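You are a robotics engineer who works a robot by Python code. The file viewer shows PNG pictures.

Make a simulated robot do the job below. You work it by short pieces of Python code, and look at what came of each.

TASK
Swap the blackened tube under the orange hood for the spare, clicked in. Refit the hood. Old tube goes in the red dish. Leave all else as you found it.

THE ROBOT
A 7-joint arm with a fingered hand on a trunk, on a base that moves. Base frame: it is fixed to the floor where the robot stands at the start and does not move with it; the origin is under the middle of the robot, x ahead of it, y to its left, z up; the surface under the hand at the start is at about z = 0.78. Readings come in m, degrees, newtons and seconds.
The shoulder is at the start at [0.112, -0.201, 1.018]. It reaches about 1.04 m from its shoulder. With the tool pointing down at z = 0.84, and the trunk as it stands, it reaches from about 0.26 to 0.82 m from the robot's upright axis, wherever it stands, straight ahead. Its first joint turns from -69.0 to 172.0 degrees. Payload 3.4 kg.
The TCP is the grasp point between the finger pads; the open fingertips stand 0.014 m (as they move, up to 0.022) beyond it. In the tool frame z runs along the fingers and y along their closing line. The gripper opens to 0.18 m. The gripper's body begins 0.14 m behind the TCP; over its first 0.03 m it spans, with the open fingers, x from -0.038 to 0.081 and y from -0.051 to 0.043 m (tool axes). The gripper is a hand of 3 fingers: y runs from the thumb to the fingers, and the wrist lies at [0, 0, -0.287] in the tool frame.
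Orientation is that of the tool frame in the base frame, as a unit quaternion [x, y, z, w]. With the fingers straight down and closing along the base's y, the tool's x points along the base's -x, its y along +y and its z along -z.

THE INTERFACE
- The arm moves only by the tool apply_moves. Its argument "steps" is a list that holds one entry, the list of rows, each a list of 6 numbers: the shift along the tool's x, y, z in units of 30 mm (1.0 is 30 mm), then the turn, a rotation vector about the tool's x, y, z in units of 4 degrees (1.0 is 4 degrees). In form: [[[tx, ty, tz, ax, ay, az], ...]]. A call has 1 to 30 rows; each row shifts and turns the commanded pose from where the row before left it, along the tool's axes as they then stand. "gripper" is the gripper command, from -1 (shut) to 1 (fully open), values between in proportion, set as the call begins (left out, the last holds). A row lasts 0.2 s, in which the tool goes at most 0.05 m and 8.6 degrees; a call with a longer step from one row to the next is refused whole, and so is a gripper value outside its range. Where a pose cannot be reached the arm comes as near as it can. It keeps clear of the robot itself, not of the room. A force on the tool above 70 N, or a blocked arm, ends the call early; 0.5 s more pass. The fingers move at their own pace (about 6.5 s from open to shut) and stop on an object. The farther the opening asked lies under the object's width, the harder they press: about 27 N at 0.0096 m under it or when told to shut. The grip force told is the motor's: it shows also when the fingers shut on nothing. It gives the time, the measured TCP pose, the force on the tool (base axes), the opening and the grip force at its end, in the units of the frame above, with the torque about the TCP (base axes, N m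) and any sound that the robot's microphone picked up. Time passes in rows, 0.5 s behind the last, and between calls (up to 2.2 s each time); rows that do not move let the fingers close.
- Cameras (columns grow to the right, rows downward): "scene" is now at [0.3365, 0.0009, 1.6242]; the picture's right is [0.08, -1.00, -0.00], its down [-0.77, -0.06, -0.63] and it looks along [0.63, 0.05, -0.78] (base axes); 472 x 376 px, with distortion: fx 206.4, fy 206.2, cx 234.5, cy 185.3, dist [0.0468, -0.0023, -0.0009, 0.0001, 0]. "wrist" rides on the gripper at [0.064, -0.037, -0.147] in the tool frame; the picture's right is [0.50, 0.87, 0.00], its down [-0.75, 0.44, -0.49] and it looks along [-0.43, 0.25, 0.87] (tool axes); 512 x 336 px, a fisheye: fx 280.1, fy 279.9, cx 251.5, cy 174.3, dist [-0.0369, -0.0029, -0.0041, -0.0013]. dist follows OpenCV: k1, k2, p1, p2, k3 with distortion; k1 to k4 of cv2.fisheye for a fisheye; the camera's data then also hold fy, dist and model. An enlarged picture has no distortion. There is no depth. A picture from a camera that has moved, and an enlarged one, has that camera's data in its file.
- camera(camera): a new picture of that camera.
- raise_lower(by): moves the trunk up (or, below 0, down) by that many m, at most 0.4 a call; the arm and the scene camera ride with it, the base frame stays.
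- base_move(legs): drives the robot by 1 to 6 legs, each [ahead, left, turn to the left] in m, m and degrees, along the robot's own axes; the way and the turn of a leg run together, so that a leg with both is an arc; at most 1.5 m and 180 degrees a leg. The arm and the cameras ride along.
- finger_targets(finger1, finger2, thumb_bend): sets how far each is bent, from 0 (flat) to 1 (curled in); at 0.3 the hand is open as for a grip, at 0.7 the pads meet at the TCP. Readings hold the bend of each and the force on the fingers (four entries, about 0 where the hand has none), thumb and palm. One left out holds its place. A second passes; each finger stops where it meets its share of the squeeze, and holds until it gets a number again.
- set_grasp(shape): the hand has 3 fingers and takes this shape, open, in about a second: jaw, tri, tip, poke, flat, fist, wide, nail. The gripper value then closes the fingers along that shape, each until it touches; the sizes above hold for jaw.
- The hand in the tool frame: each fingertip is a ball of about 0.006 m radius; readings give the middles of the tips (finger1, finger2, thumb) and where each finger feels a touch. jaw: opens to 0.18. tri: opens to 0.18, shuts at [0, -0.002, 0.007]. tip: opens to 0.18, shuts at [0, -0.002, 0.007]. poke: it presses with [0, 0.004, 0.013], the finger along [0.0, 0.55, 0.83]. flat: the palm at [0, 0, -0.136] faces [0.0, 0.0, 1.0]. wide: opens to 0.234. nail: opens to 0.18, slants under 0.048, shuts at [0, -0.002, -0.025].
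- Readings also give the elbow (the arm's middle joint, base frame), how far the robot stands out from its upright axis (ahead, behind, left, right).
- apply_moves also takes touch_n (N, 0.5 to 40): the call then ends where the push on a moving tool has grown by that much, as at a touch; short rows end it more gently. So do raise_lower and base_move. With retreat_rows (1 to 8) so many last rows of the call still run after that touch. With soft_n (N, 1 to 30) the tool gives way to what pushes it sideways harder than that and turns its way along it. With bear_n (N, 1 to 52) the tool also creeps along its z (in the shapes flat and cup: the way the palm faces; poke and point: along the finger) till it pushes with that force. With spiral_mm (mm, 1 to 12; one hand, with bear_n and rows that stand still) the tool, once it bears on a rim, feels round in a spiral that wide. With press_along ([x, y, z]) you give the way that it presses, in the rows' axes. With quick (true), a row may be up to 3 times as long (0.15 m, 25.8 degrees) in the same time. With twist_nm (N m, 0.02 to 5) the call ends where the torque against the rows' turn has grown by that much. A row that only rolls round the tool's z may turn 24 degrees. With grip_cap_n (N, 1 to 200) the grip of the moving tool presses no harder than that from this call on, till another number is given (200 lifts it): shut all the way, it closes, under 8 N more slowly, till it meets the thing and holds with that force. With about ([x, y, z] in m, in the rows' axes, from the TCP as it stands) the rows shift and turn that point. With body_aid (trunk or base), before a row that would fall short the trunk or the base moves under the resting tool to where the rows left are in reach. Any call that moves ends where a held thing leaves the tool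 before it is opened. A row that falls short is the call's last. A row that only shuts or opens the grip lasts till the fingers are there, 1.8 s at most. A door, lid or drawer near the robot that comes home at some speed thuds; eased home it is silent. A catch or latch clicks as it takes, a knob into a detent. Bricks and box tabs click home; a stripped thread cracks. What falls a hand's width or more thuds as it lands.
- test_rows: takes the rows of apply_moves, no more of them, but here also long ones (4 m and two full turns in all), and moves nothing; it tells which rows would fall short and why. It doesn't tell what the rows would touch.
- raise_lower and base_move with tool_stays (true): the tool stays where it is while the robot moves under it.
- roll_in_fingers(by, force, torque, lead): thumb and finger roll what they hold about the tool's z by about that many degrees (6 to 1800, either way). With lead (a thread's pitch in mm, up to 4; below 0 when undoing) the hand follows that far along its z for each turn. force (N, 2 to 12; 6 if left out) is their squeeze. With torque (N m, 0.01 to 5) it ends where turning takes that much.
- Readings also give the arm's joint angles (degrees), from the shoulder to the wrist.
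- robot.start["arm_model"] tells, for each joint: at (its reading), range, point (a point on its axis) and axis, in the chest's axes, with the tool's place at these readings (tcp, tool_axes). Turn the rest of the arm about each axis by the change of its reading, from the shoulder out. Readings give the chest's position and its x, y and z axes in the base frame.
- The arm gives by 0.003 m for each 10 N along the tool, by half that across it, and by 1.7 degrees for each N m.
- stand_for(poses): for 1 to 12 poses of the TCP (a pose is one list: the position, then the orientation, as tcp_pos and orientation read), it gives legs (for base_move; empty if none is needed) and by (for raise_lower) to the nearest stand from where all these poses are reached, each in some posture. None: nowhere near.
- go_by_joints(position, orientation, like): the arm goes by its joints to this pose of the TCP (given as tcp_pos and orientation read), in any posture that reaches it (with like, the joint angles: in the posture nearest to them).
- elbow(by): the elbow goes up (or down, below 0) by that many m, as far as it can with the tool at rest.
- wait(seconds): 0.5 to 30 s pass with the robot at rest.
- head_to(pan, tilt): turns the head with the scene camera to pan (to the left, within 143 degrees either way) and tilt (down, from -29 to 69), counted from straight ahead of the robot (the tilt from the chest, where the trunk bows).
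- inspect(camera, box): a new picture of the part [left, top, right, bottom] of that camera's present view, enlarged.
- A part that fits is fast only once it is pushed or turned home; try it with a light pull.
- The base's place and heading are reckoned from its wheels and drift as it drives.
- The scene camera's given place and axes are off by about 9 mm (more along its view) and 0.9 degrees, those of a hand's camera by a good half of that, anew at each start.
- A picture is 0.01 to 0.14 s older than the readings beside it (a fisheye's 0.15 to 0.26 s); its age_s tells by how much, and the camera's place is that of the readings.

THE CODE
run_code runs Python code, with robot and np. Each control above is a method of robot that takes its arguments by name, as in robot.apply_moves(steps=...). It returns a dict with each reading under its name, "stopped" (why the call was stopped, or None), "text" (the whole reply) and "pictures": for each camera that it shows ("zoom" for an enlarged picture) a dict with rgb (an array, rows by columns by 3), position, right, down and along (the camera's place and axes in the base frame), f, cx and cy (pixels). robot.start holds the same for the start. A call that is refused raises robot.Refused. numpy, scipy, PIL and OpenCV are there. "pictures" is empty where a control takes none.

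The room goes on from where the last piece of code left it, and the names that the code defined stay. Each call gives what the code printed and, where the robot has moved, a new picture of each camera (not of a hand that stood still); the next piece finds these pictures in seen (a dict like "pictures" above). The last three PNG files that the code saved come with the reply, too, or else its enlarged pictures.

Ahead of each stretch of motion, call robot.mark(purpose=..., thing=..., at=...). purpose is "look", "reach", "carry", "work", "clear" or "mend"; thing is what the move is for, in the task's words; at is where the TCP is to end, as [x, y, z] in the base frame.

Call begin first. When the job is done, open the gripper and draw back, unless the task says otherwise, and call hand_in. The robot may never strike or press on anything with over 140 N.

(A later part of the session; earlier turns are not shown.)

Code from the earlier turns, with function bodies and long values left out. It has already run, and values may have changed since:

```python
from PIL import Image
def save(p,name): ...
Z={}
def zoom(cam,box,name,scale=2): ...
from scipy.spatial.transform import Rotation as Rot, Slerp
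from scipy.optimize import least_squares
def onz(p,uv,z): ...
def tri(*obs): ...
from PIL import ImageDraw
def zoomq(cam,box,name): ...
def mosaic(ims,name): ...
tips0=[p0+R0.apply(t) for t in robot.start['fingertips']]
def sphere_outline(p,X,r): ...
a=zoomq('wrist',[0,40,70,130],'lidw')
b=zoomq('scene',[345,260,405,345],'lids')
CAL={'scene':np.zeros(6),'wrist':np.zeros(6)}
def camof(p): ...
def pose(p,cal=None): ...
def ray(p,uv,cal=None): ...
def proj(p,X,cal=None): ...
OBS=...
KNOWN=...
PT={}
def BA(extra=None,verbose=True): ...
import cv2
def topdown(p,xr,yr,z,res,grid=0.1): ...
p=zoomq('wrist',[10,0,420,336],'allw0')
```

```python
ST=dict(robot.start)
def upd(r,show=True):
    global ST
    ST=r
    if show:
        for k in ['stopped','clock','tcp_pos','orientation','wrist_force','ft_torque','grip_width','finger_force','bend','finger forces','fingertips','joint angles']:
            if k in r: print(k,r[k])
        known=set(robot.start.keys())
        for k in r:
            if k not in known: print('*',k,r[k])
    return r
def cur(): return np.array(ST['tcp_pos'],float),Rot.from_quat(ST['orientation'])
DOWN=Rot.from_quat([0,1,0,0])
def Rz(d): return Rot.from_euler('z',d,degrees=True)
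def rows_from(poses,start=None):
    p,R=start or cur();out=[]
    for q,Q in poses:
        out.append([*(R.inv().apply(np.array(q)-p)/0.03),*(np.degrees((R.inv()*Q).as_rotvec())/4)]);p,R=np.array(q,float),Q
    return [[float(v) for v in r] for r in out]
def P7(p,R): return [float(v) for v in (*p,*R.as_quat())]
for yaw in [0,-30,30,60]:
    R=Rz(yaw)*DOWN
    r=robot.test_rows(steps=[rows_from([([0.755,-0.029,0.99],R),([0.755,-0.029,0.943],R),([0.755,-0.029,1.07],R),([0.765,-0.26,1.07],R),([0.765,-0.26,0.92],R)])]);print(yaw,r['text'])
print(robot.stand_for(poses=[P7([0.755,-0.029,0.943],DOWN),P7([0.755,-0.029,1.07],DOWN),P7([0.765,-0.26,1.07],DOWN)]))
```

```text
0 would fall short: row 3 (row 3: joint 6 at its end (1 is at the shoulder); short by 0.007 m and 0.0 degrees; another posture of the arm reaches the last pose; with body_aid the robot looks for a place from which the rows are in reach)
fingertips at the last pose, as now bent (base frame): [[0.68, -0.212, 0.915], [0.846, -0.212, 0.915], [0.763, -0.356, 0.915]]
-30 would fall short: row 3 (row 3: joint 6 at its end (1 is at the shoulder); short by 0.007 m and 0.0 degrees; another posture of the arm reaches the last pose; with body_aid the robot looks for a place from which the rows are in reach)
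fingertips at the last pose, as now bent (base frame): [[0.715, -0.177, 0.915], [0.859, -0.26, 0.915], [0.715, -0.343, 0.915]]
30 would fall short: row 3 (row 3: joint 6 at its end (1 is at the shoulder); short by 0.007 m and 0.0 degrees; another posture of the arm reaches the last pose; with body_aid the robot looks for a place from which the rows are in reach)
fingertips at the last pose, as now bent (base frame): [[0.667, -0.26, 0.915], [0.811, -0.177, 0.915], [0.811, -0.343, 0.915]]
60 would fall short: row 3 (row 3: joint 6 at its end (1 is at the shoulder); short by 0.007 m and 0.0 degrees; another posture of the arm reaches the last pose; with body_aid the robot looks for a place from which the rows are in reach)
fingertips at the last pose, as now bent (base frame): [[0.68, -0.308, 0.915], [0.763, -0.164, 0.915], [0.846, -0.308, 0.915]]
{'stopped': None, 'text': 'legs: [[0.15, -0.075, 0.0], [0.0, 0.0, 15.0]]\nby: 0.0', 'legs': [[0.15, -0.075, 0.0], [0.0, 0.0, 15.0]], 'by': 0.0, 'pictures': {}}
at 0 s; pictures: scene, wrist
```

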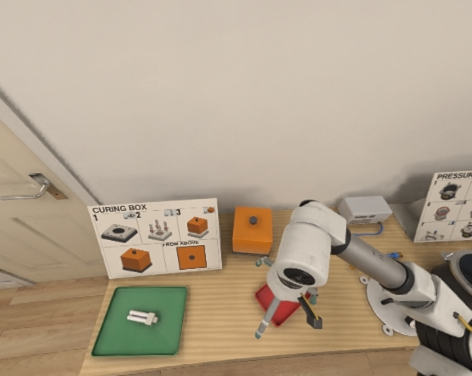

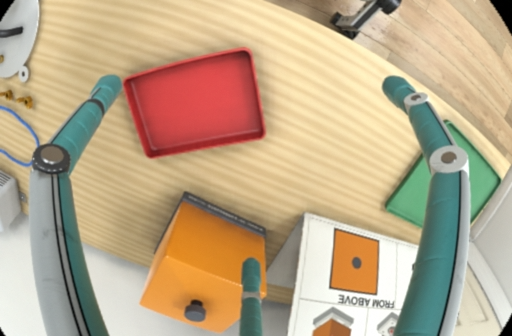

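```python
AM=robot.start['arm_model'];Q0=np.array(AM['at']);LO,HI=np.array(AM['range']).T
AX=np.array(AM['axis']);AX/=np.linalg.norm(AX,axis=1)[:,None];AP=np.array(AM['point'])
TA=Rot.from_matrix(np.array(AM['tool_axes']).T).as_matrix()
KK=[np.array([[0,-a[2],a[1]],[a[2],0,-a[0]],[-a[1],a[0],0]]) for a in AX]
def chest(r=None):
    r=r or ST
    return np.array(r['chest position']),Rot.from_matrix(np.array(r['chest axes']).T).as_matrix()
def fk(q,ch):
    t,R=ch[0].copy(),ch[1].copy();pts=[];axs=[]
    for i in range(7):
        pts.append(t+R@AP[i]);axs.append(R@AX[i]);a=np.radians(q[i]-Q0[i])
        Ri=np.eye(3)+np.sin(a)*KK[i]+(1-np.cos(a))*KK[i]@KK[i]
        t=t+R@(AP[i]-Ri@AP[i]);R=R@Ri
    return t+R@np.array(AM['tcp']),R@TA,np.array(pts),np.array(axs)
MID=(LO+HI)/2;HALF=(HI-LO)/2
def ik(p,R,ch,q0,w=0.01,wq=0.00002):
    Rm=R.as_matrix()
    def f(q):
        t,M,_,_=fk(q,ch)
        return np.r_[(t-p)*3,Rot.from_matrix(M@Rm.T).as_rotvec(),w*((q-MID)/HALF)**4,wq*(q-q0)]
    s=least_squares(f,np.clip(q0,LO+.1,HI-.1),bounds=(LO,HI),x_scale=30,max_nfev=60)
    return s.x,np.linalg.norm(s.fun[:6])
print(fk(ST['joint angles'],chest())[:3])
c0=chest()
for dz,dx in [(0,0),(0.1,0),(0.1,-0.05),(0.2,0),(0.2,-0.08)]:
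    ch=(c0[0]+[dx,0,dz],c0[1])
    for yaw in [0,30]:
        q=Q0
        for p in [[0.755,-0.029,0.943],[0.755,-0.029,1.07],[0.765,-0.26,1.07]]:
            q,e=ik(np.array(p),Rz(yaw)*DOWN,ch,q);print(dz,dx,yaw,p,np.round(q),round(e,4))
```

```text
(array([ 0.4837, -0.0912,  0.9949]), array([[-1.    ,  0.0008,  0.0041],
       [ 0.0008,  1.    , -0.0025],
       [-0.0041, -0.0025, -1.    ]]), array([[ 0.1116, -0.1261,  1.0179],
       [ 0.1116, -0.2011,  1.0179],
       [ 0.201 , -0.2692,  1.0442],
       [ 0.4235, -0.4039,  1.1212],
       [ 0.4812, -0.3192,  1.1798],
       [ 0.4826, -0.0905,  1.2821],
       [ 0.4828, -0.0907,  1.2271]]))
0 0 0 [0.755, -0.029, 0.943] [ 131.    9. -109.   40.  -64.   99.  119.] 0.0001
0 0 0 [0.755, -0.029, 1.07] [ 138.   -6. -134.    7.  -40.  114.  102.] 0.0112
0 0 0 [0.765, -0.26, 1.07] [ 138.   15. -116.   13.  -67.  115.   86.] 0.0015
0 0 30 [0.755, -0.029, 0.943] [ 131.    9. -108.   40.  -65.   99.   89.] 0.0001
0 0 30 [0.755, -0.029, 1.07] [ 138.   -6. -134.    7.  -40.  114.   72.] 0.0113
0 0 30 [0.765, -0.26, 1.07] [ 138.   15. -116.   13.  -67.  115.   56.] 0.0015
0.1 0 0 [0.755, -0.029, 0.943] [ 123.   13. -105.   49.  -71.   91.  124.] 0.0001
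0.1 0 0 [0.755, -0.029, 1.07] [ 133.    7. -110.   36.  -62.  101.  117.] 0.0002
0.1 0 0 [0.765, -0.26, 1.07] [ 135.   28. -112.   40.  -68.  103.  100.] 0.0001
0.1 0 30 [0.755, -0.029, 0.943] [ 123.   13. -104.   49.  -72.   92.   94.] 0.0001
0.1 0 30 [0.755, -0.029, 1.07] [ 133.    7. -110.   36.  -62.  101.   87.] 0.0002
0.1 0 30 [0.765, -0.26, 1.07] [ 135.   28. -112.   40.  -68.  103.   70.] 0.0001
0.1 -0.05 0 [0.755, -0.029, 0.943] [ 120.    4. -102.   26.  -75.   95.  112.] 0.0002
0.1 -0.05 0 [0.755, -0.029, 1.07] [ 129.   -6. -146.    6.  -30.  105.  100.] 0.0234
0.1 -0.05 0 [0.765, -0.26, 1.07] [ 128.   12. -111.    5.  -72.  108.   82.] 0.0074
0.1 -0.05 30 [0.755, -0.029, 0.943] [ 119.    4. -102.   26.  -75.   95.   82.] 0.0002
0.1 -0.05 30 [0.755, -0.029, 1.07] [ 129.   -6. -147.    6.  -29.  105.   70.] 0.0234
0.1 -0.05 30 [0.765, -0.26, 1.07] [ 128.   12. -111.    5.  -71.  108.   52.] 0.0074
0.2 0 0 [0.755, -0.029, 0.943] [ 114.   15. -101.   52.  -80.   86.  126.] 0.0
0.2 0 0 [0.755, -0.029, 1.07] [ 126.   12. -106.   47.  -69.   93.  123.] 0.0001
0.2 0 0 [0.765, -0.26, 1.07] [ 127.   34. -107.   51.  -74.   95.  105.] 0.0001
0.2 0 30 [0.755, -0.029, 0.943] [ 113.   15. -100.   52.  -80.   86.   97.] 0.0
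0.2 0 30 [0.755, -0.029, 1.07] [ 126.   12. -106.   47.  -70.   93.   93.] 0.0001
0.2 0 30 [0.765, -0.26, 1.07] [ 127.   34. -107.   51.  -74.   95.   75.] 0.0001
0.2 -0.08 0 [0.755, -0.029, 0.943] [ 107.   -5.  -58.    7. -121.   93.  101.] 0.0044
0.2 -0.08 0 [0.755, -0.029, 1.07] [ 115.   -7.  -15.    8. -164.  103.   99.] 0.0282
0.2 -0.08 0 [0.765, -0.26, 1.07] [ 115.   11.  -23.    8. -158.  104.   82.] 0.0115
0.2 -0.08 30 [0.755, -0.029, 0.943] [ 107.   -5.  -58.    7. -122.   93.   71.] 0.0044
0.2 -0.08 30 [0.755, -0.029, 1.07] [ 115.   -7.  -15.    8. -164.  104.   69.] 0.0282
0.2 -0.08 30 [0.765, -0.26, 1.07] [ 115.   11.  -22.    8. -158.  104.   52.] 0.0116
at 0 s; pictures: none, as the robot has not moved
```

```python
import time
def Ry(d): return Rot.from_euler('y',d,degrees=True)
def HAND(yaw,tilt): # tilt>0: fingers point ahead (along heading yaw)
    return Rz(yaw)*Ry(-tilt)*DOWN
print(HAND(0,45).as_matrix(),HAND(85,-45).as_matrix())
def chest_at(x,y,h,dz=0):
    R=Rz(h).as_matrix();b=np.array([0.0037,-0.0011,0])
    return R@(c0[0]-b)+[x,y,dz],R@c0[1]
seq=[('hood',[0.755,-0.029,0.943],HAND(20,0)),('lift',[0.755,-0.029,1.07],HAND(20,0)),('aside',[0.765,-0.26,1.07],HAND(20,0)),
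('sockF',[0.71,-0.03,0.82],HAND(0,45)),('sockFup',[0.71,-0.03,0.93],HAND(0,45)),('dish',[0.56,-0.17,0.80],HAND(130,-45)),('spare',[0.436,0.30,0.80],HAND(85,-45)),('spareup',[0.436,0.30,0.86],HAND(85,-45)),('sockS',[0.79,-0.07,0.82],HAND(90,45))]
t=time.time()
for st in [(0,0,30),(0,0,45),(-0.01,0.1,30),(-0.02,0.2,20),(-0.02,0.2,35)]:
    ch=chest_at(*st);q=Q0;print(st)
    for n,p,R in seq:
        q,e=ik(np.array(p),R,ch,q);print('  ',n,np.round(q),round(e,4),fk(q,ch)[2][3])
print(time.time()-t)
p=zoomq('wrist',[280,0,512,200],'floorw');topdown(p,(-0.5,0.6),(-0.3,1.0),0.0,0.002).save('floor.png')
```

```text
[[-0.7071  0.      0.7071]
 [ 0.      1.      0.    ]
 [-0.7071  0.     -0.7071]] [[-0.0616 -0.9962 -0.0616]
 [-0.7044  0.0872 -0.7044]
 [ 0.7071  0.     -0.7071]]
(0, 0, 30)
   hood [ 141.   57. -109.   70.  -77.  104.  112.] 0.0001 [ 0.5226 -0.283   1.1357]
   lift [ 153.   47. -117.   54.  -70.  113.  104.] 0.0002 [ 0.5078 -0.2388  1.2075]
   aside [ 170.   59. -139.   46.  -75.  115.   77.] 0.0186 [ 0.4593 -0.3332  1.1983]
   sockF [  73.   76.  -42.  131. -132.   95.  163.] 0.0003 [ 0.4716 -0.3827  0.9701]
   sockFup [ 119.   76.  -74.  125. -117.   99.  161.] 0.0002 [ 0.4796 -0.3765  1.0492]
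   dish [ 146.   69. -130.  140. -110.  115.   52.] 0.0004 [ 0.4896 -0.352   1.1024]
   spare [ 125.  -14. -129.   52.  -50.  115.   86.] 0.0005 [0.4456 0.1594 1.1066]
   spareup [ 135.  -16. -138.   53.  -39.  115.   81.] 0.0008 [0.4182 0.1591 1.1631]
   sockS [ 96.  82. -82.  70. -46.  74.  10.] 0.0 [ 0.4561 -0.4019  1.0037]
(0, 0, 45)
   hood [ 150.   79. -107.   77.  -88.  115.  112.] 0.0004 [ 0.5394 -0.2697  1.079 ]
   lift [ 170.   62. -133.   59.  -76.  115.  104.] 0.0938 [ 0.5308 -0.219   1.1833]
   aside [ 170.   60. -147.   11.  -86.  115.   52.] 0.2642 [ 0.5325 -0.2069  1.1907]
   sockF [ 123.  105.  -93.  136. -128.   88.  163.] 0.0003 [ 0.4391 -0.3808  0.999 ]
   sockFup [  81.  106.  -38.  130. -111.   90.  160.] 0.0002 [ 0.4378 -0.3764  1.0791]
   dish [  12.  142.  -21.  144. -102.   72.   62.] 0.0244 [ 0.4349 -0.1951  1.3094]
   spare [-65. 147.  79.  89. -69. 115. 110.] 0.2983 [0.5862 0.0444 1.0541]
   spareup [-56. 147.  75.  90. -62. 115. 109.] 0.311 [0.5802 0.0377 1.1022]
   sockS [-24.  73.  56.  71. -62.  87.  13.] 0.0 [ 0.4531 -0.3619  0.9433]
(-0.01, 0.1, 30)
   hood [ 143.   66. -107.   69.  -82.  108.  102.] 0.0001 [ 0.4883 -0.2357  1.114 ]
   lift [ 159.   54. -123.   53.  -74.  115.   94.] 0.0003 [ 0.4785 -0.1902  1.199 ]
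   aside [ 170.   58. -147.   28.  -76.  115.   58.] 0.0165 [ 0.4515 -0.2292  1.1999]
   sockF [ 114.   96.  -87.  130. -125.   77.  156.] 0.0002 [ 0.3664 -0.3592  1.018 ]
   sockFup [  92.   94.  -48.  125. -113.   88.  148.] 0.0001 [ 0.3804 -0.3506  1.0388]
   dish [  19.  125.  -14.  142. -113.   85.   46.] 0.0003 [ 0.3685 -0.2835  1.23  ]
   spare [-66. 147.  83. 100. -73. 115. 106.] 0.4095 [ 0.568  -0.0083  1.0504]
   spareup [-57. 147.  80. 100. -66. 115. 105.] 0.417 [ 0.5607 -0.0128  1.0999]
   sockS [-15. 102.   8.  62. -21.  76. -10.] 0.0 [ 0.4344 -0.3077  1.0712]
(-0.02, 0.2, 20)
   hood [ 140.   58. -110.   59.  -80.  105.   89.] 0.0001 [ 0.4444 -0.1737  1.1307]
   lift [ 151.   46. -118.   40.  -75.  115.   80.] 0.0002 [ 0.4459 -0.1171  1.2018]
   aside [ 147.   46.  -85.    2. -124.  115.   39.] 0.0586 [ 0.4464 -0.1143  1.2035]
   sockF [ 104.   94.  -79.  122. -121.   67.  144.] 0.0001 [ 0.2868 -0.3119  1.0237]
   sockFup [  98.   91.  -56.  118. -111.   80.  136.] 0.0001 [ 0.3027 -0.3052  1.0322]
   dish [  24.  121.  -19.  136. -119.   79.   31.] 0.0002 [ 0.2748 -0.2622  1.2091]
   spare [-64. 147.  82. 106. -76. 115. 101.] 0.3938 [ 0.5292 -0.0075  1.0615]
   spareup [-55. 147.  79. 106. -68. 115.  99.] 0.4 [ 0.519  -0.0115  1.1132]
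   sockS [-42. 122.   5.  44.   9.  86. -29.] 0.0002 [ 0.443  -0.1905  1.094 ]
(-0.02, 0.2, 35)
   hood [ 155.   80. -112.   65.  -93.  115.   88.] 0.0005 [ 0.4599 -0.1635  1.0815]
   lift [ 170.   58. -143.   40.  -75.  115.   76.] 0.0766 [ 0.4675 -0.0895  1.1994]
   aside [ 168.   59. -136.    2.  -99.  115.   34.] 0.0482 [ 0.4706 -0.0893  1.1948]
   sockF [ 117.  119.  -89.  125. -119.   66.  135.] 0.0001 [ 0.2537 -0.2807  0.9941]
   sockFup [ 102.  117.  -62.  121. -105.   73.  131.] 0.0001 [ 0.2646 -0.2781  1.0481]
   dish [  67.  131.  -63.  139. -123.   78.   21.] 0.0003 [ 0.226  -0.2501  1.179 ]
   spare [-59. 147.  69. 102. -68. 115. 108.] 0.0782 [0.5612 0.1377 1.0852]
   spareup [-48. 147.  65. 103. -61. 115. 105.] 0.0934 [0.5477 0.1274 1.1413]
   sockS [ -3. 103. -24.  44.  -5.  89. -27.] 0.0001 [ 0.4439 -0.1805  1.0765]
1.3315839767456055
at 0 s; pictures: floor.png
```

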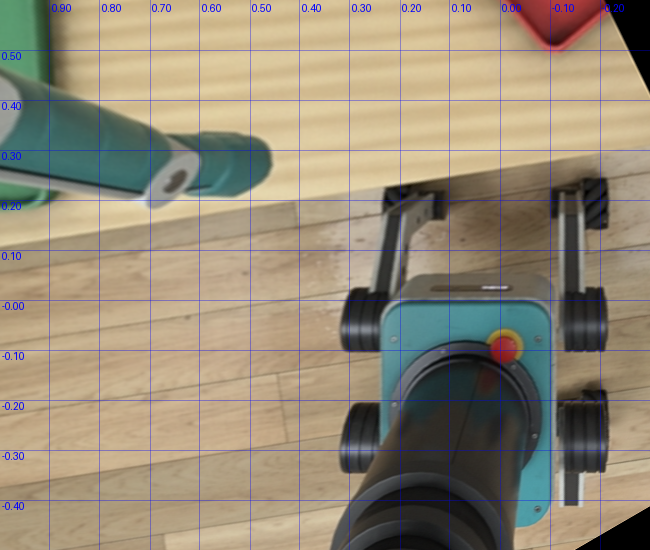

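```python
for p in [[1.10,-0.2,1.0],[1.15,-0.2,0.95],[1.18,-0.2,0.92],[1.25,-0.2,0.9],[1.02,-0.2,1.45],[1.06,-0.2,1.4],[1.09,-0.2,1.35],[1.12,-0.2,1.25]]:
    r=robot.test_rows(steps=[rows_from([(p,HAND(0,90))])]);print(p,r['text'].split('\n')[0])
for p in [[0.755,-0.029,1.10],[0.755,-0.029,1.15],[0.755,-0.029,1.25],[0.70,-0.029,1.25],[0.72,-0.029,1.2],[0.74,-0.029,1.15],[0.88,-0.2,0.85],[0.95,-0.2,0.8]]:
    r=robot.test_rows(steps=[rows_from([(p,HAND(20,0))])]);print(p,r['text'].split('\n')[0])
```

```text
[1.1, -0.2, 1.0] would fall short: row 1 (row 1: joint 5, 7 at its end (1 is at the shoulder); short by 0.011 m and 2.0 degrees; another posture of the arm reaches the last pose; with body_aid the robot looks for a place from which the rows are in reach)
[1.15, -0.2, 0.95] would fall short: row 1 (row 1: the arm is stretched; short by 0.009 m and 1.0 degrees; the last pose is in reach with the trunk moved by -0.1 m; with body_aid the robot looks for a place from which the rows are in reach)
[1.18, -0.2, 0.92] would fall short: row 1 (row 1: the arm is stretched; short by 0.045 m and 6.0 degrees; the last pose is in reach with the trunk moved by -0.1 m; with body_aid the robot looks for a place from which the rows are in reach)
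[1.25, -0.2, 0.9] would fall short: row 1 (row 1: the arm is stretched; short by 0.119 m and 14.0 degrees; no clear posture reaches the last pose from here; it does with the base 0.2 m ahead and 0.0 to the left; with body_aid the robot looks for a place from which the rows are in reach)
[1.02, -0.2, 1.45] would fall short: row 1 (row 1: joint 4 at its end (1 is at the shoulder); short by 0.021 m and 3.0 degrees; another posture of the arm reaches the last pose; with body_aid the robot looks for a place from which the rows are in reach)
[1.06, -0.2, 1.4] would fall short: row 1 (row 1: joint 4 at its end (1 is at the shoulder); short by 0.03 m and 4.0 degrees; no clear posture reaches the last pose from here; it does with the base 0.1 m ahead and 0.0 to the left; with body_aid the robot looks for a place from which the rows are in reach)
[1.09, -0.2, 1.35] would fall short: row 1 (row 1: joint 4 at its end (1 is at the shoulder); short by 0.033 m and 4.0 degrees; no clear posture reaches the last pose from here; it does with the base 0.1 m ahead and 0.0 to the left; with body_aid the robot looks for a place from which the rows are in reach)
[1.12, -0.2, 1.25] would fall short: row 1 (row 1: joint 4 at its end (1 is at the shoulder); short by 0.018 m and 2.0 degrees; another posture of the arm reaches the last pose; with body_aid the robot looks for a place from which the rows are in reach)
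[0.755, -0.029, 1.1] would fall short: row 1 (row 1: joint 6 at its end (1 is at the shoulder); short by 0.02 m and 1.0 degrees; the last pose is in reach with the trunk moved by 0.2 m; with body_aid the robot looks for a place from which the rows are in reach)
[0.755, -0.029, 1.15] would fall short: row 1 (row 1: joint 3, 6 at its end (1 is at the shoulder); short by 0.043 m and 3.0 degrees; the last pose is in reach with the trunk moved by 0.35 m; with body_aid the robot looks for a place from which the rows are in reach)
[0.755, -0.029, 1.25] would fall short: row 1 (row 1: joint 3, 6 at its end (1 is at the shoulder); short by 0.108 m and 6.0 degrees; no clear posture reaches the last pose from here; it does with the base 0.1 m ahead and 0.0 to the left and the trunk moved by 0.3; with body_aid the robot looks for a place from which the rows are in reach)
[0.7, -0.029, 1.25] would fall short: row 1 (row 1: joint 3, 6 at its end (1 is at the shoulder); short by 0.074 m and 4.0 degrees; the last pose is in reach with the trunk moved by 0.2 m; with body_aid the robot looks for a place from which the rows are in reach)
[0.72, -0.029, 1.2] would fall short: row 1 (row 1: joint 3, 6 at its end (1 is at the shoulder); short by 0.05 m and 3.0 degrees; the last pose is in reach with the trunk moved by 0.2 m; with body_aid the robot looks for a place from which the rows are in reach)
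[0.74, -0.029, 1.15] would fall short: row 1 (row 1: joint 3, 6 at its end (1 is at the shoulder); short by 0.032 m and 2.0 degrees; the last pose is in reach with the trunk moved by 0.2 m; with body_aid the robot looks for a place from which the rows are in reach)
[0.88, -0.2, 0.85] would fall short: row 1 (row 1: joint 4 at its end (1 is at the shoulder); short by 0.037 m and 2.0 degrees; the last pose is in reach with the trunk moved by -0.1 m; with body_aid the robot looks for a place from which the rows are in reach)
[0.95, -0.2, 0.8] would fall short: row 1 (row 1: joint 4 at its end (1 is at the shoulder); short by 0.112 m and 5.0 degrees; no clear posture reaches the last pose from here; it does with the base 0.2 m ahead and 0.0 to the left; with body_aid the robot looks for a place from which the rows are in reach)
at 0 s; pictures: scene, wrist
```

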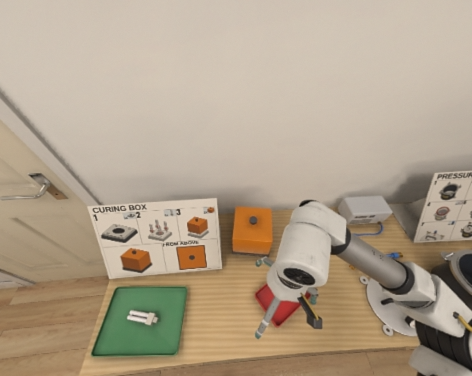

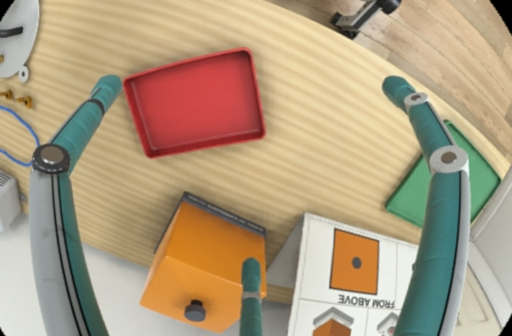

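```python
def chest_up(x,y,h,dz): return np.array([x,y,1.023+dz]),Rz(h).as_matrix()
nrm=np.array([np.cos(np.radians(8.5)),np.sin(np.radians(8.5))])
seq2=[('lift',[0.755,-0.029,1.07],HAND(0,0)),('hood',[0.755,-0.029,0.943],HAND(0,0)),('aside',[0.765,-0.26,1.07],HAND(0,0)),
('sockF',[0.71,-0.07,0.82],HAND(0,45)),('sockFup',[0.71,0.01,0.93],HAND(0,45)),('dish',[0.57,-0.17,0.80],HAND(130,-45)),('spare',[0.436,0.30,0.80],HAND(85,-45)),('spareup',[0.436,0.30,0.87],HAND(85,-45)),('sockS',[0.79,-0.07,0.82],HAND(90,45))]
out=[]
for dz in [0.15,0.25,0.33]:
  for y in [0,0.1,0.18,0.26,0.34]:
    for h in [0,8,20,30,45]:
        a=np.radians(abs(h-8.5));ext=0.245*np.cos(a)+0.225*np.sin(a)+0.025
        x=(0.355*nrm[0]-ext-y*nrm[1])/nrm[0]
        ch=chest_up(x,y,h,dz);res=[]
        for n,p,R in seq2:
            q,e=ik(np.array(p),R,ch,np.array([90,30,-90,70,-70,95,100.]));res.append((n,q,e))
        m=[min(np.min(np.minimum(q-LO,HI-q)),99)-1000*max(e-0.002,0) for n,q,e in res]
        out.append((min(m[:2]+m[3:]),dz,round(x,3),y,h,np.round(m)))
out.sort(key=lambda t:-t[0])
for o in out[:25]: print(o)
```

```text
(np.float64(6.753150364100307), 0.15, np.float64(-0.02), 0.1, 45, array([ 7., 19.,  0., 16., 11., 18.,  9.,  7., 34.]))
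(np.float64(4.286543843167706), 0.15, np.float64(0.001), 0.1, 30, array([14., 23.,  9., 19., 18., 14.,  6.,  4., 27.]))
(np.float64(1.4386652025762174), 0.15, np.float64(0.027), 0.1, 20, array([16., 25., 12., 17., 18., 16.,  2.,  1., 27.]))
(np.float64(2.842170943040401e-14), 0.25, np.float64(-0.02), 0.1, 45, array([16., 30., 31.,  0.,  0., 19., 12., 10., 16.]))
(np.float64(-2.570174933813628), 0.25, np.float64(0.001), 0.1, 30, array([21., 31., 18.,  4., 14., 19.,  7.,  6., -3.]))
(np.float64(-3.6206103818809794), 0.25, np.float64(0.027), 0.1, 20, array([23., 32., 20.,  4., 12., 21.,  1.,  3., -4.]))
(np.float64(-13.224360922789232), 0.15, np.float64(-0.005), 0, 45, array([ 11.,  21.,   0., -13.,   9.,   8.,   0.,   0.,  51.]))
(np.float64(-18.496211649282237), 0.25, np.float64(-0.005), 0, 45, array([ 19.,  31.,  12.,   0.,   8.,  18., -18.,   1.,  40.]))
(np.float64(-20.179773689888872), 0.15, np.float64(0.053), 0.18, 8, array([ 17.,  25.,  11.,  21.,  25.,  21.,   5.,   6., -20.]))
(np.float64(-23.089398288858277), 0.15, np.float64(-0.032), 0.18, 45, array([  4.,  17.,   7.,  26.,  24.,  21.,  12.,   9., -23.]))
(np.float64(-27.797232124447085), 0.15, np.float64(0.015), 0.18, 20, array([ 15.,  24.,   7.,  24.,  24.,  20.,   9.,   8., -28.]))
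(np.float64(-31.869842779116883), 0.15, np.float64(-0.011), 0.18, 30, array([ 12.,  22.,   3.,  13.,  18.,  22.,  11.,   9., -32.]))
(np.float64(-55.45367885930182), 0.15, np.float64(0.016), 0, 30, array([ 16.,  25.,  11.,   9.,  12.,  13., -55., -41.,  45.]))
(np.float64(-71.77755118705304), 0.33, np.float64(0.001), 0.1, 30, array([ 27.,  37.,  25.,  -3.,   3.,  16.,  -3.,   7., -72.]))
(np.float64(-72.81176260581724), 0.33, np.float64(0.027), 0.1, 20, array([ 28.,  37.,  26.,  -2.,   3.,  17., -50.,   0., -73.]))
(np.float64(-77.81336537158926), 0.25, np.float64(-0.032), 0.18, 45, array([ 14.,  31.,  13.,   9.,  15.,  20.,  15.,  13., -78.]))
(np.float64(-77.88257625823212), 0.25, np.float64(0.053), 0.18, 8, array([ 24.,  32.,  20.,  11.,  16.,  16.,   4.,   5., -78.]))
(np.float64(-82.54597512980692), 0.15, np.float64(0.065), 0.1, 8, array([ 18.,  26.,  14.,  15.,  19.,  18., -83., -77.,  28.]))
(np.float64(-84.47267579627558), 0.25, np.float64(0.015), 0.18, 20, array([ 22.,  31.,  19.,  12.,  18.,  15.,  10.,  10., -84.]))
(np.float64(-87.5979212172552), 0.25, np.float64(-0.011), 0.18, 30, array([ 20.,  31.,  18.,  13.,  16.,  15.,  12.,  11., -88.]))
(np.float64(-91.83814364338919), 0.33, np.float64(-0.005), 0, 45, array([ 26.,  38.,  28., -37.,   0.,  23., -92., -27.,  23.]))
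(np.float64(-103.7424136521347), 0.25, np.float64(0.065), 0.1, 8, array([  25.,   32.,   22.,    3.,   11.,   22., -104.,  -87.,    5.]))
(np.float64(-105.46221631472568), 0.25, np.float64(0.016), 0, 30, array([  23.,   32.,   19.,    0.,    8.,   19., -105.,  -68.,   32.]))
(np.float64(-115.29387797707378), 0.15, np.float64(0.041), 0.26, 8, array([  15.,   24.,  -79.,   31.,   31.,   19.,   12.,   11., -115.]))
(np.float64(-125.39628476581385), 0.15, np.float64(0.003), 0.26, 20, array([  13.,   23.,  -87.,   26.,   30.,   20.,   13.,   12., -125.]))
at 0 s; pictures: none, as the robot has not moved
```

```python
robot.mark(purpose="reach",thing="orange hood",at=[0.755,-0.029,0.943])
r=upd(robot.raise_lower(by=0.17,tool_stays=True),False);print(r['text'])
r=upd(robot.base_move(legs=[[0.039,0.167,23]],tool_stays=True),False);print(r['text'])
```

```text
clock: 3.2
tcp_pos: [0.4897, -0.0937, 0.9906]
orientation: [0.0, 1.0, 0.001, -0.002]
wrist_force: [0.3, -0.5, 0.7]
ft_torque: [0.01, 0.0, -0.01]
grip_width: 0.1799
finger_force: 0.1
shape: jaw
bend: [0.3, 0.3, 0.3]
finger forces: [0.0, 0.1, 0.0, 0.0, 0.0, 0.0]
fingertips: [[0.0828, 0.0479, 0.0064], [-0.0827, 0.0485, 0.0065], [-0.0002, -0.0966, 0.0076]]
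joint angles: [98.4, 39.0, -82.8, 101.8, -84.7, 99.0, 153.3]
elbow: [0.3585, -0.4195, 1.2231]
trunk travel left (down, up): [-0.3, 0.242]
robot x, y, heading: [0.0037, -0.0011, -0.0]
stands out: [0.599, 0.255, 0.235, 0.497]
chest position: [0.0254, -0.0055, 1.1957]
chest axes: [[0.9973, 0.0003, -0.0739], [0.0, 1.0, 0.0038], [0.0739, -0.0038, 0.9973]]
head pan, tilt: [4.6, 50.7]
clock: 7.4
tcp_pos: [0.4863, -0.1004, 0.9911]
orientation: [0.001, 1.0, 0.002, -0.003]
wrist_force: [0.0, 0.2, 0.0]
ft_torque: [0.01, 0.0, -0.02]
grip_width: 0.1799
finger_force: 0.0
shape: jaw
bend: [0.3, 0.3, 0.3]
finger forces: [0.0, 0.0, 0.0, 0.0, 0.0, 0.0]
fingertips: [[0.0828, 0.0479, 0.0064], [-0.0827, 0.0485, 0.0065], [-0.0002, -0.0966, 0.0076]]
joint angles: [98.4, 95.8, -79.6, 117.0, -83.7, 103.3, 134.7]
elbow: [0.2625, -0.3595, 1.2]
trunk travel left (down, up): [-0.3, 0.242]
robot x, y, heading: [0.0033, 0.164, 22.7]
stands out: [0.445, 0.281, 0.256, 0.661]
chest position: [0.0284, 0.1682, 1.1942]
chest axes: [[0.9192, 0.3869, -0.0733], [-0.3875, 0.9218, 0.0057], [0.0698, 0.0232, 0.9973]]
head pan, tilt: [4.6, 50.7]
at 7 s; pictures: scene, wrist
```

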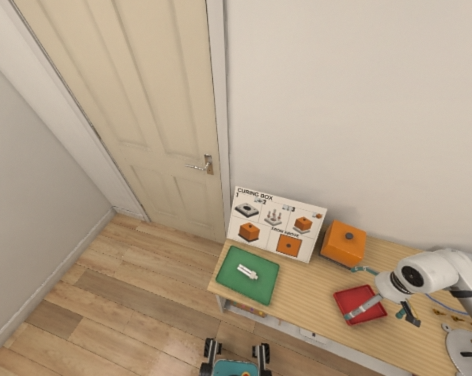

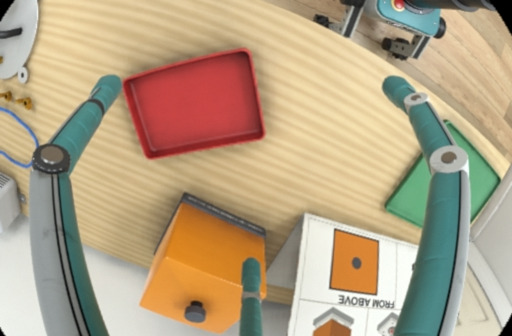

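```python
OLD=list(Z.keys())
zoom('wrist',[130,180,290,336],'hoodw1')
zoom('wrist',[280,190,430,336],'cardw1')
zoom('scene',[265,205,375,280],'hoods1')
zoomq('wrist',[0,40,70,130],'lidw1');zoomq('wrist',[110,30,280,170],'dishw1')
```

```text
hoodw1 {'position': array([ 0.4238, -0.1382,  1.1378]), 'right': array([-0.4994,  0.8664,  0.0066]), 'down': array([0.7569, 0.4325, 0.49  ]), 'along': array([ 0.4217,  0.2497, -0.8717]), 'f': 723.6, 'cx': 396.0, 'cy': -14.9, 'age_s': 0.195, 'rgb': (512, 512, 3), 'scale': 2}
cardw1 {'position': array([ 0.4238, -0.1382,  1.1378]), 'right': array([-0.4994,  0.8664,  0.0066]), 'down': array([0.7569, 0.4325, 0.49  ]), 'along': array([ 0.4217,  0.2497, -0.8717]), 'f': 630.3, 'cx': -64.7, 'cy': -23.3, 'age_s': 0.195, 'rgb': (512, 512, 3), 'scale': 2}
hoods1 {'position': array([0.1164, 0.2085, 1.8155]), 'right': array([ 0.4605, -0.8876, -0.0058]), 'down': array([-0.6888, -0.3532, -0.6331]), 'along': array([ 0.5599,  0.2955, -0.7741]), 'f': 907.0, 'cx': -132.9, 'cy': -60.9, 'age_s': 0.028, 'rgb': (376, 472, 3), 'scale': 2}
at 7 s; pictures: hoodw1.png, cardw1.png, hoods1.png
```

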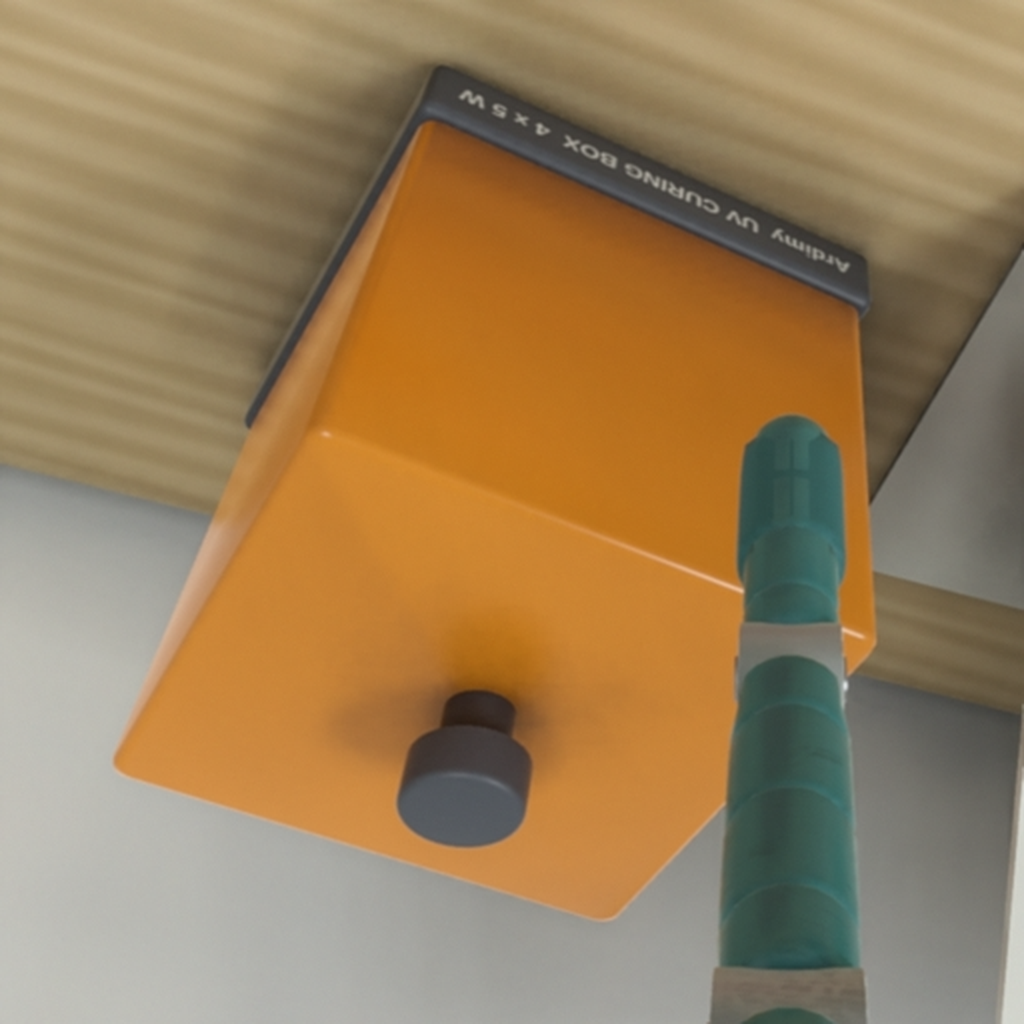

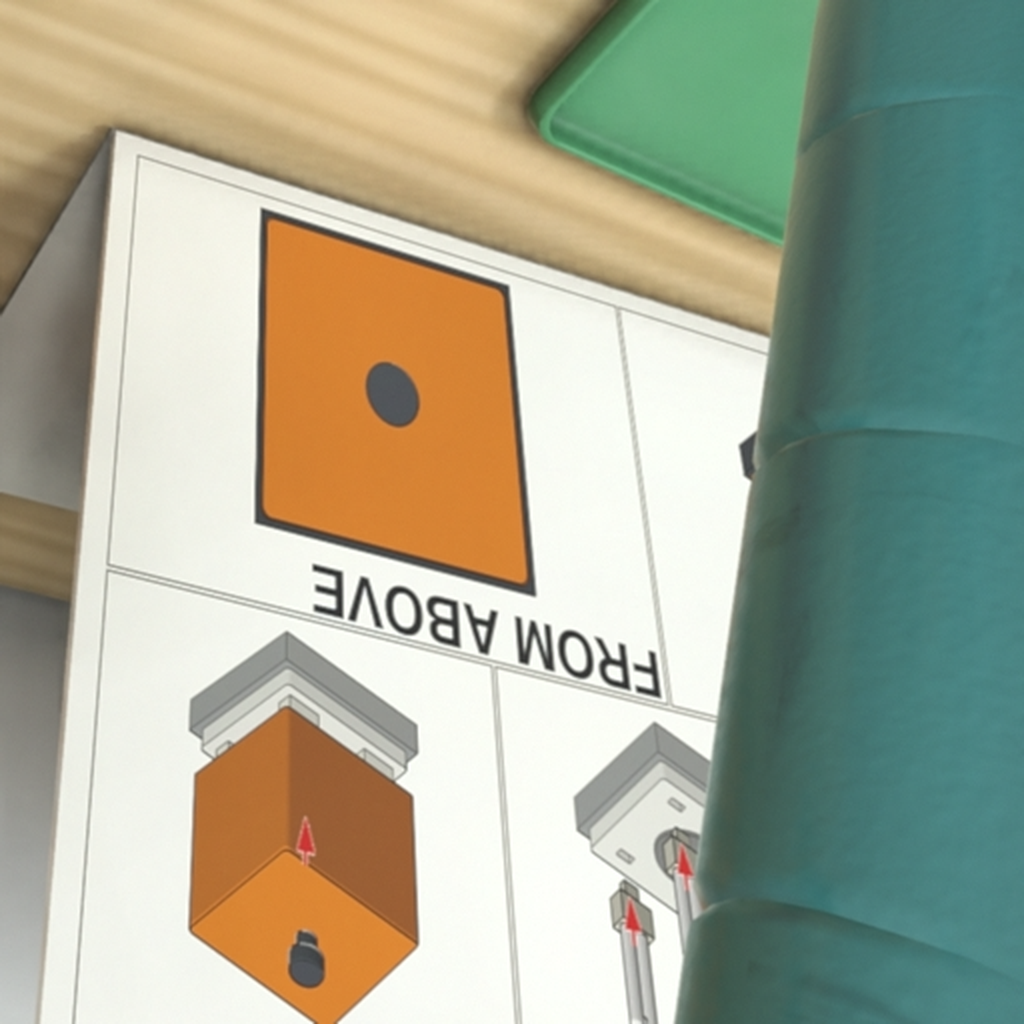

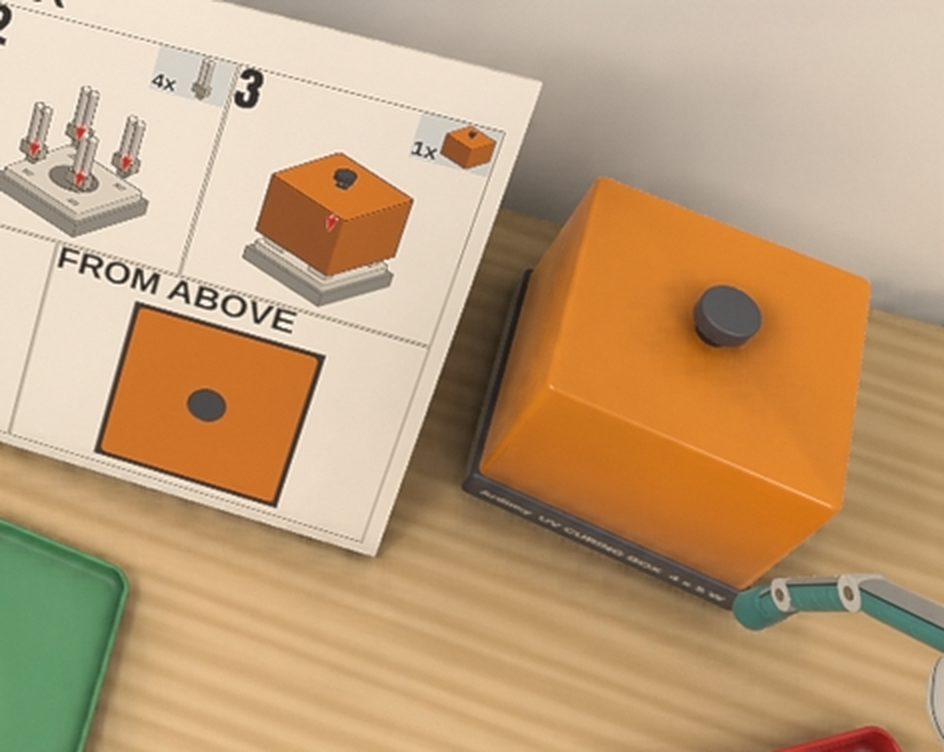

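```python
for k in OLD: Z[k]['old']=True
CAL['odo']=np.zeros(3)
def stn(p): return (camof(p),)+tuple(np.round(p['position'],4))+tuple(np.round(p['along'],3))
def rv(w):
    return cv2.Rodrigues(np.array(w,float))[0]
def pose(p,cal=None):
    cal=cal or CAL
    if 'M' not in p: p['M']=Rot.from_matrix(np.array([p['right'],p['down'],p['along']]).T).as_matrix()
    if 'stn' not in p: p['stn']=stn(p)
    c=cal[camof(p)]+cal.get(p['stn'],0)
    M=p['M'];o=np.array(p['position'])+M@c[:3];M=M@rv(c[3:])
    if p.get('old'):
        d=cal['odo'];Rr=rv([0,0,d[2]]);o=Rr@o+[d[0],d[1],0];M=Rr@M
    return o,M
def BA(extra=None,verbose=True):
    names=list(OBS)
    X0=np.concatenate([tri(*[(Z[a],uv) for a,uv,s in OBS[n]])[0] for n in names])
    pics=sorted({a for n in names for a,_,_ in OBS[n]})
    sts=sorted({stn(Z[a]) for a in pics})
    sig=np.r_[[.006,.006,.009,.011,.011,.011,.0033,.0033,.005,.006,.006,.006,.01,.01,.02],np.tile([.0003]*3+[.001]*3,len(sts))];n0=len(sig)
    def unpack(x):
        cal={'scene':x[:6],'wrist':x[6:12],'odo':x[12:15]}
        for i,s in enumerate(sts): cal[s]=x[15+6*i:21+6*i]
        return cal,{n:x[n0+3*i:n0+3+3*i] for i,n in enumerate(names)}
    def f(x):
        cal,P=unpack(x);res=[x[:n0]/sig];PO={a:pose(Z[a],cal) for a in pics}
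        for n in names:
            for a,uv,s in OBS[n]:
                p=Z[a];o,M=PO[a];v=(P[n]-o)@M;sc=p['scale']
                res.append([((p['cx']+p['f']*v[0]/v[2]+.5)*sc-.5-uv[0])/s,((p['cy']+p['f']*v[1]/v[2]+.5)*sc-.5-uv[1])/s])
        c2={'scene':x[:6],'wrist':x[6:12],'odo':np.zeros(3)}
        for a,uv,s,X in KNOWN: res.append((proj(Z[a],X,c2)-uv)/s)
        if extra: res.append(np.array(extra(P)))
        return np.concatenate(res)
    x0=np.r_[CAL['scene'],CAL['wrist'],CAL['odo'],np.concatenate([CAL.get(s,np.zeros(6)) for s in sts]),X0]
    sol=least_squares(f,x0,loss='soft_l1',f_scale=2,x_scale='jac',max_nfev=25)
    cal,P=unpack(sol.x);CAL.update(cal);PT.update(P)
    sd=np.sqrt(np.diag(np.linalg.inv(sol.jac.T@sol.jac)))
    print('cost',sol.cost,CAL['scene'],CAL['wrist'],CAL['odo'],'sd',sd[:15])
    for i,n in enumerate(names):
        if verbose is True or (verbose and n in verbose): print(n,PT[n],sd[n0+3*i:n0+3+3*i],[np.round(proj(Z[a],PT[n])-uv,1).tolist() for a,uv,s in OBS[n]])
def add(pic,d,s=1.5):
    for k,uv in d.items(): OBS.setdefault(k,[]).append((pic,uv[:2],uv[2] if len(uv)>2 else s))
add('hoodw1',{'knob':(462.5,810,2),'topBR':(115,769,4),'topBL':(613,919,4),'botFR':(425,122,4),'botFL':(857,309,4)})
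add('cardw1',{'c0':(392,394.5),'c1':(536,596),'c2':(254.5,522.5),'c3':(261,208.5),'c4':(509,285),'c5':(138.5,155),'c6':(306,817),'c7':(655.5,723.5)})
add('hoods1',{'knob':(729,311),'topBL':(600,178,3),'topBR':(869,282,3),'botFL':(481,471,3),'c0':(206.5,405),'c1':(135,301),'c2':(326,355),'c3':(277,507),'c4':(94,452),'c5':(361,541),'c6':(330,231),'c7':(76,236)})
def ex(P): return [(P['c5'][2]-0.7865)/0.004,(P['topBR'][2]-P['topBL'][2])/0.001,(P['botFR'][2]-P['botFL'][2])/0.001,(P['c1'][2]-P['c2'][2])/0.0003,(P['c3'][2]-P['c4'][2])/0.0003]
t=time.time();BA(ex);print(time.time()-t)
```

```text
cost 12.246944009064123 [-0.0045 -0.0073  0.0157  0.0131  0.0005 -0.0039] [-0.0002 -0.0002  0.0013 -0.0045  0.0001 -0.0051] [-0.0012 -0.005  -0.0013] sd [0.0024 0.0032 0.0029 0.0045 0.0033 0.0034 0.0008 0.001  0.0008 0.0044
 0.0036 0.003  0.0009 0.0017 0.0023]
knob [ 0.7513 -0.0351  0.9412] [0.0022 0.0013 0.0016] [[-0.4, -0.4], [0.7, -0.9], [0.2, 0.4], [1.4, -0.3]]
topBR [ 0.8215 -0.1063  0.9159] [0.0029 0.0015 0.0021] [[-3.8, 1.2], [-0.7, -0.2], [-2.1, 0.4], [-0.2, 0.3]]
topBL [0.8212 0.0355 0.9159] [0.0028 0.0018 0.0021] [[0.3, 1.8], [0.2, -0.2], [-1.6, 0.6], [-1.4, -0.8]]
botFR [ 0.6802 -0.1067  0.8044] [0.0024 0.0013 0.0028] [[0.1, -1.8], [0.6, -0.3], [0.1, -1.3]]
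botFL [0.6798 0.035  0.8043] [0.0023 0.0016 0.0028] [[1.3, -0.7], [0.6, 0.6], [0.0, 1.0], [-0.7, 1.6]]
c0 [0.6288 0.1863 0.8404] [0.0017 0.0018 0.0018] [[0.1, -0.1], [0.0, -0.0], [0.4, -0.4], [0.2, -0.6]]
c1 [0.6462 0.2417 0.885 ] [0.0018 0.002  0.0017] [[-0.7, 0.6], [-0.1, 0.3], [-0.3, -0.2], [1.2, -0.8]]
c2 [0.6628 0.1392 0.8851] [0.0017 0.0016 0.0017] [[-0.1, 0.1], [-0.2, -0.1], [0.0, 0.1], [-0.0, 0.1]]
c3 [0.6111 0.1307 0.7962] [0.0017 0.0016 0.002 ] [[-0.4, -0.3], [-0.4, -0.4], [-0.3, -0.3], [-0.5, 0.4]]
c4 [0.5944 0.233  0.7961] [0.0019 0.002  0.002 ] [[0.3, 0.5], [0.2, 0.5], [0.2, 0.3], [0.4, -0.4]]
c5 [0.6163 0.0827 0.791 ] [0.0017 0.0015 0.0021] [[-0.7, 0.1], [-0.6, 0.2], [-0.2, 0.1], [-0.1, 0.8]]
c6 [0.6961 0.1627 0.949 ] [0.0017 0.0017 0.0015] [[0.8, -0.4], [0.2, -0.5], [0.5, 0.3], [-0.6, -0.2]]
c7 [0.6531 0.2846 0.9103] [0.0019 0.0021 0.0018] [[1.1, -0.3], [0.4, 0.2], [0.1, -0.1], [-1.9, 0.2]]
lid [ 0.6206 -0.4582  0.7875] [0.0035 0.0044 0.0058] [[0.0, 0.1], [0.0, 0.1]]
dish1 [ 0.4455 -0.1286  0.801 ] [0.0024 0.0019 0.0179] [[0.5, 2.4], [-1.3, 4.5]]
dish2 [ 0.5316 -0.055   0.8047] [0.0037 0.0025 0.0111] [[0.5, -1.1], [1.7, -1.6]]
0.4656684398651123
at 7 s; pictures: none, as the robot has not moved
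```

```python
from scipy.interpolate import PchipInterpolator
from scipy.ndimage import gaussian_filter1d
def G(w): return float(np.clip(2*w/0.18-1,-1,1))
def path(wps,v=0.035,w=6.5,start=None,blend=0.02,ease=True,nmin=2):
    p,R=start or cur();Ps=[p]+[np.array(a,float) for a,_ in wps];Rs=[R]+[b for _,b in wps]
    seg=[max(np.linalg.norm(Ps[i+1]-Ps[i])/v,np.degrees((Rs[i].inv()*Rs[i+1]).magnitude())/w,1e-3) for i in range(len(wps))]
    T=np.r_[0,np.cumsum(seg)];L=T[-1];N=600;s=np.linspace(0,L,N)
    X=np.stack([np.interp(s,T,np.array(Ps)[:,k]) for k in range(3)],1);Q=Slerp(T,Rot.concatenate(Rs))(np.clip(s,0,L)).as_quat()
    for i in range(1,N):
        if Q[i]@Q[i-1]<0: Q[i]*=-1
    Y=np.c_[X,Q]
    if len(wps)>1 and blend:
        Y=gaussian_filter1d(np.r_[2*Y[0]-Y[:0:-1],Y,2*Y[-1]-Y[-2::-1]],blend/v/L*N,axis=0)[N-1:2*N-1]
    n=max(nmin,int(np.ceil(L+(2 if ease else 0))));k=np.arange(n)
    sp=np.minimum(np.minimum(k+1,n-k),3 if ease else 1).astype(float);u=np.cumsum(sp)/sp.sum()*L
    Y=np.stack([np.interp(u,s,Y[:,j]) for j in range(7)],1)
    return [(y[:3],Rot.from_quat(y[3:])) for y in Y]
CMD=None
def go(wps,v=0.035,w=6.5,blend=0.02,ease=True,hold=0,start=None,test=False,show=True,nmin=2,**kw):
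    global CMD
    start=start or cur()
    rows=rows_from(path(wps,v,w,start,blend,ease,nmin),start)+[[0.]*6]*hold
    if test:
        print(len(rows),robot.test_rows(steps=[rows[:30]])['text']);return
    assert len(rows)<=30,len(rows)
    r=upd(robot.apply_moves(steps=[rows],**kw),show);CMD=(np.array(wps[-1][0],float),wps[-1][1])
    p,R=cur();print('rows',len(rows),'err mm',np.round((p-CMD[0])*1000,1),'deg',np.round(np.degrees((R*CMD[1].inv()).as_rotvec()),2))
    return r
def still(n=1,**kw): return upd(robot.apply_moves(steps=[[[0.]*6]*n],**kw))
K=np.array([0.7513,-0.0351,0.9412])
print(robot.test_rows(steps=[rows_from([(K+[0,0,.04],DOWN),(K,DOWN),(K+[0,0,.13],DOWN),([0.75,-0.25,1.07],DOWN),([0.75,-0.25,0.92],DOWN)])])['text'])
robot.mark(purpose="reach",thing="orange hood",at=[0.751,-0.035,0.944])
r=go([(K+[0,0,.042],DOWN)],v=0.028,gripper=G(0.065))
zoom('wrist',[150,60,360,270],'knobw2')
```

```text
every row is in reach
fingertips at the last pose, as now bent (base frame): [[0.666, -0.202, 0.916], [0.832, -0.202, 0.916], [0.75, -0.346, 0.916]]
stopped None
clock 10.9
tcp_pos [0.7499, -0.0353, 0.9859]
orientation [0.001, 1.0, 0.0, 0.0]
wrist_force [0.3, 0.0, 0.5]
ft_torque [0.02, -0.02, -0.01]
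grip_width 0.0646
finger_force 0.0
bend [0.56, 0.56, 0.56]
finger forces [0.0, 0.0, 0.0, 0.0, 0.0, 0.0]
fingertips [[0.034, 0.0193, 0.0089], [-0.0344, 0.0189, 0.0074], [0.0001, -0.0387, 0.0072]]
joint angles [97.9, 60.1, -81.7, 63.2, -93.9, 101.0, 115.8]
* joints allow a turn about the tool's z of [50.0, -280.0]
rows 12 err mm [-1.4 -0.2  2.7] deg [ 0.    0.   -0.11]
knobw2 {'position': array([ 0.6869, -0.0721,  1.1324]), 'right': array([-0.4984,  0.8669,  0.002 ]), 'down': array([0.7552, 0.4331, 0.4921]), 'along': array([ 0.4257,  0.2468, -0.8705]), 'f': 602.3, 'cx': 246.2, 'cy': 281.2, 'age_s': 0.17, 'rgb': (512, 512, 3), 'scale': 2}
at 11 s; pictures: scene, wrist, knobw2.png
```

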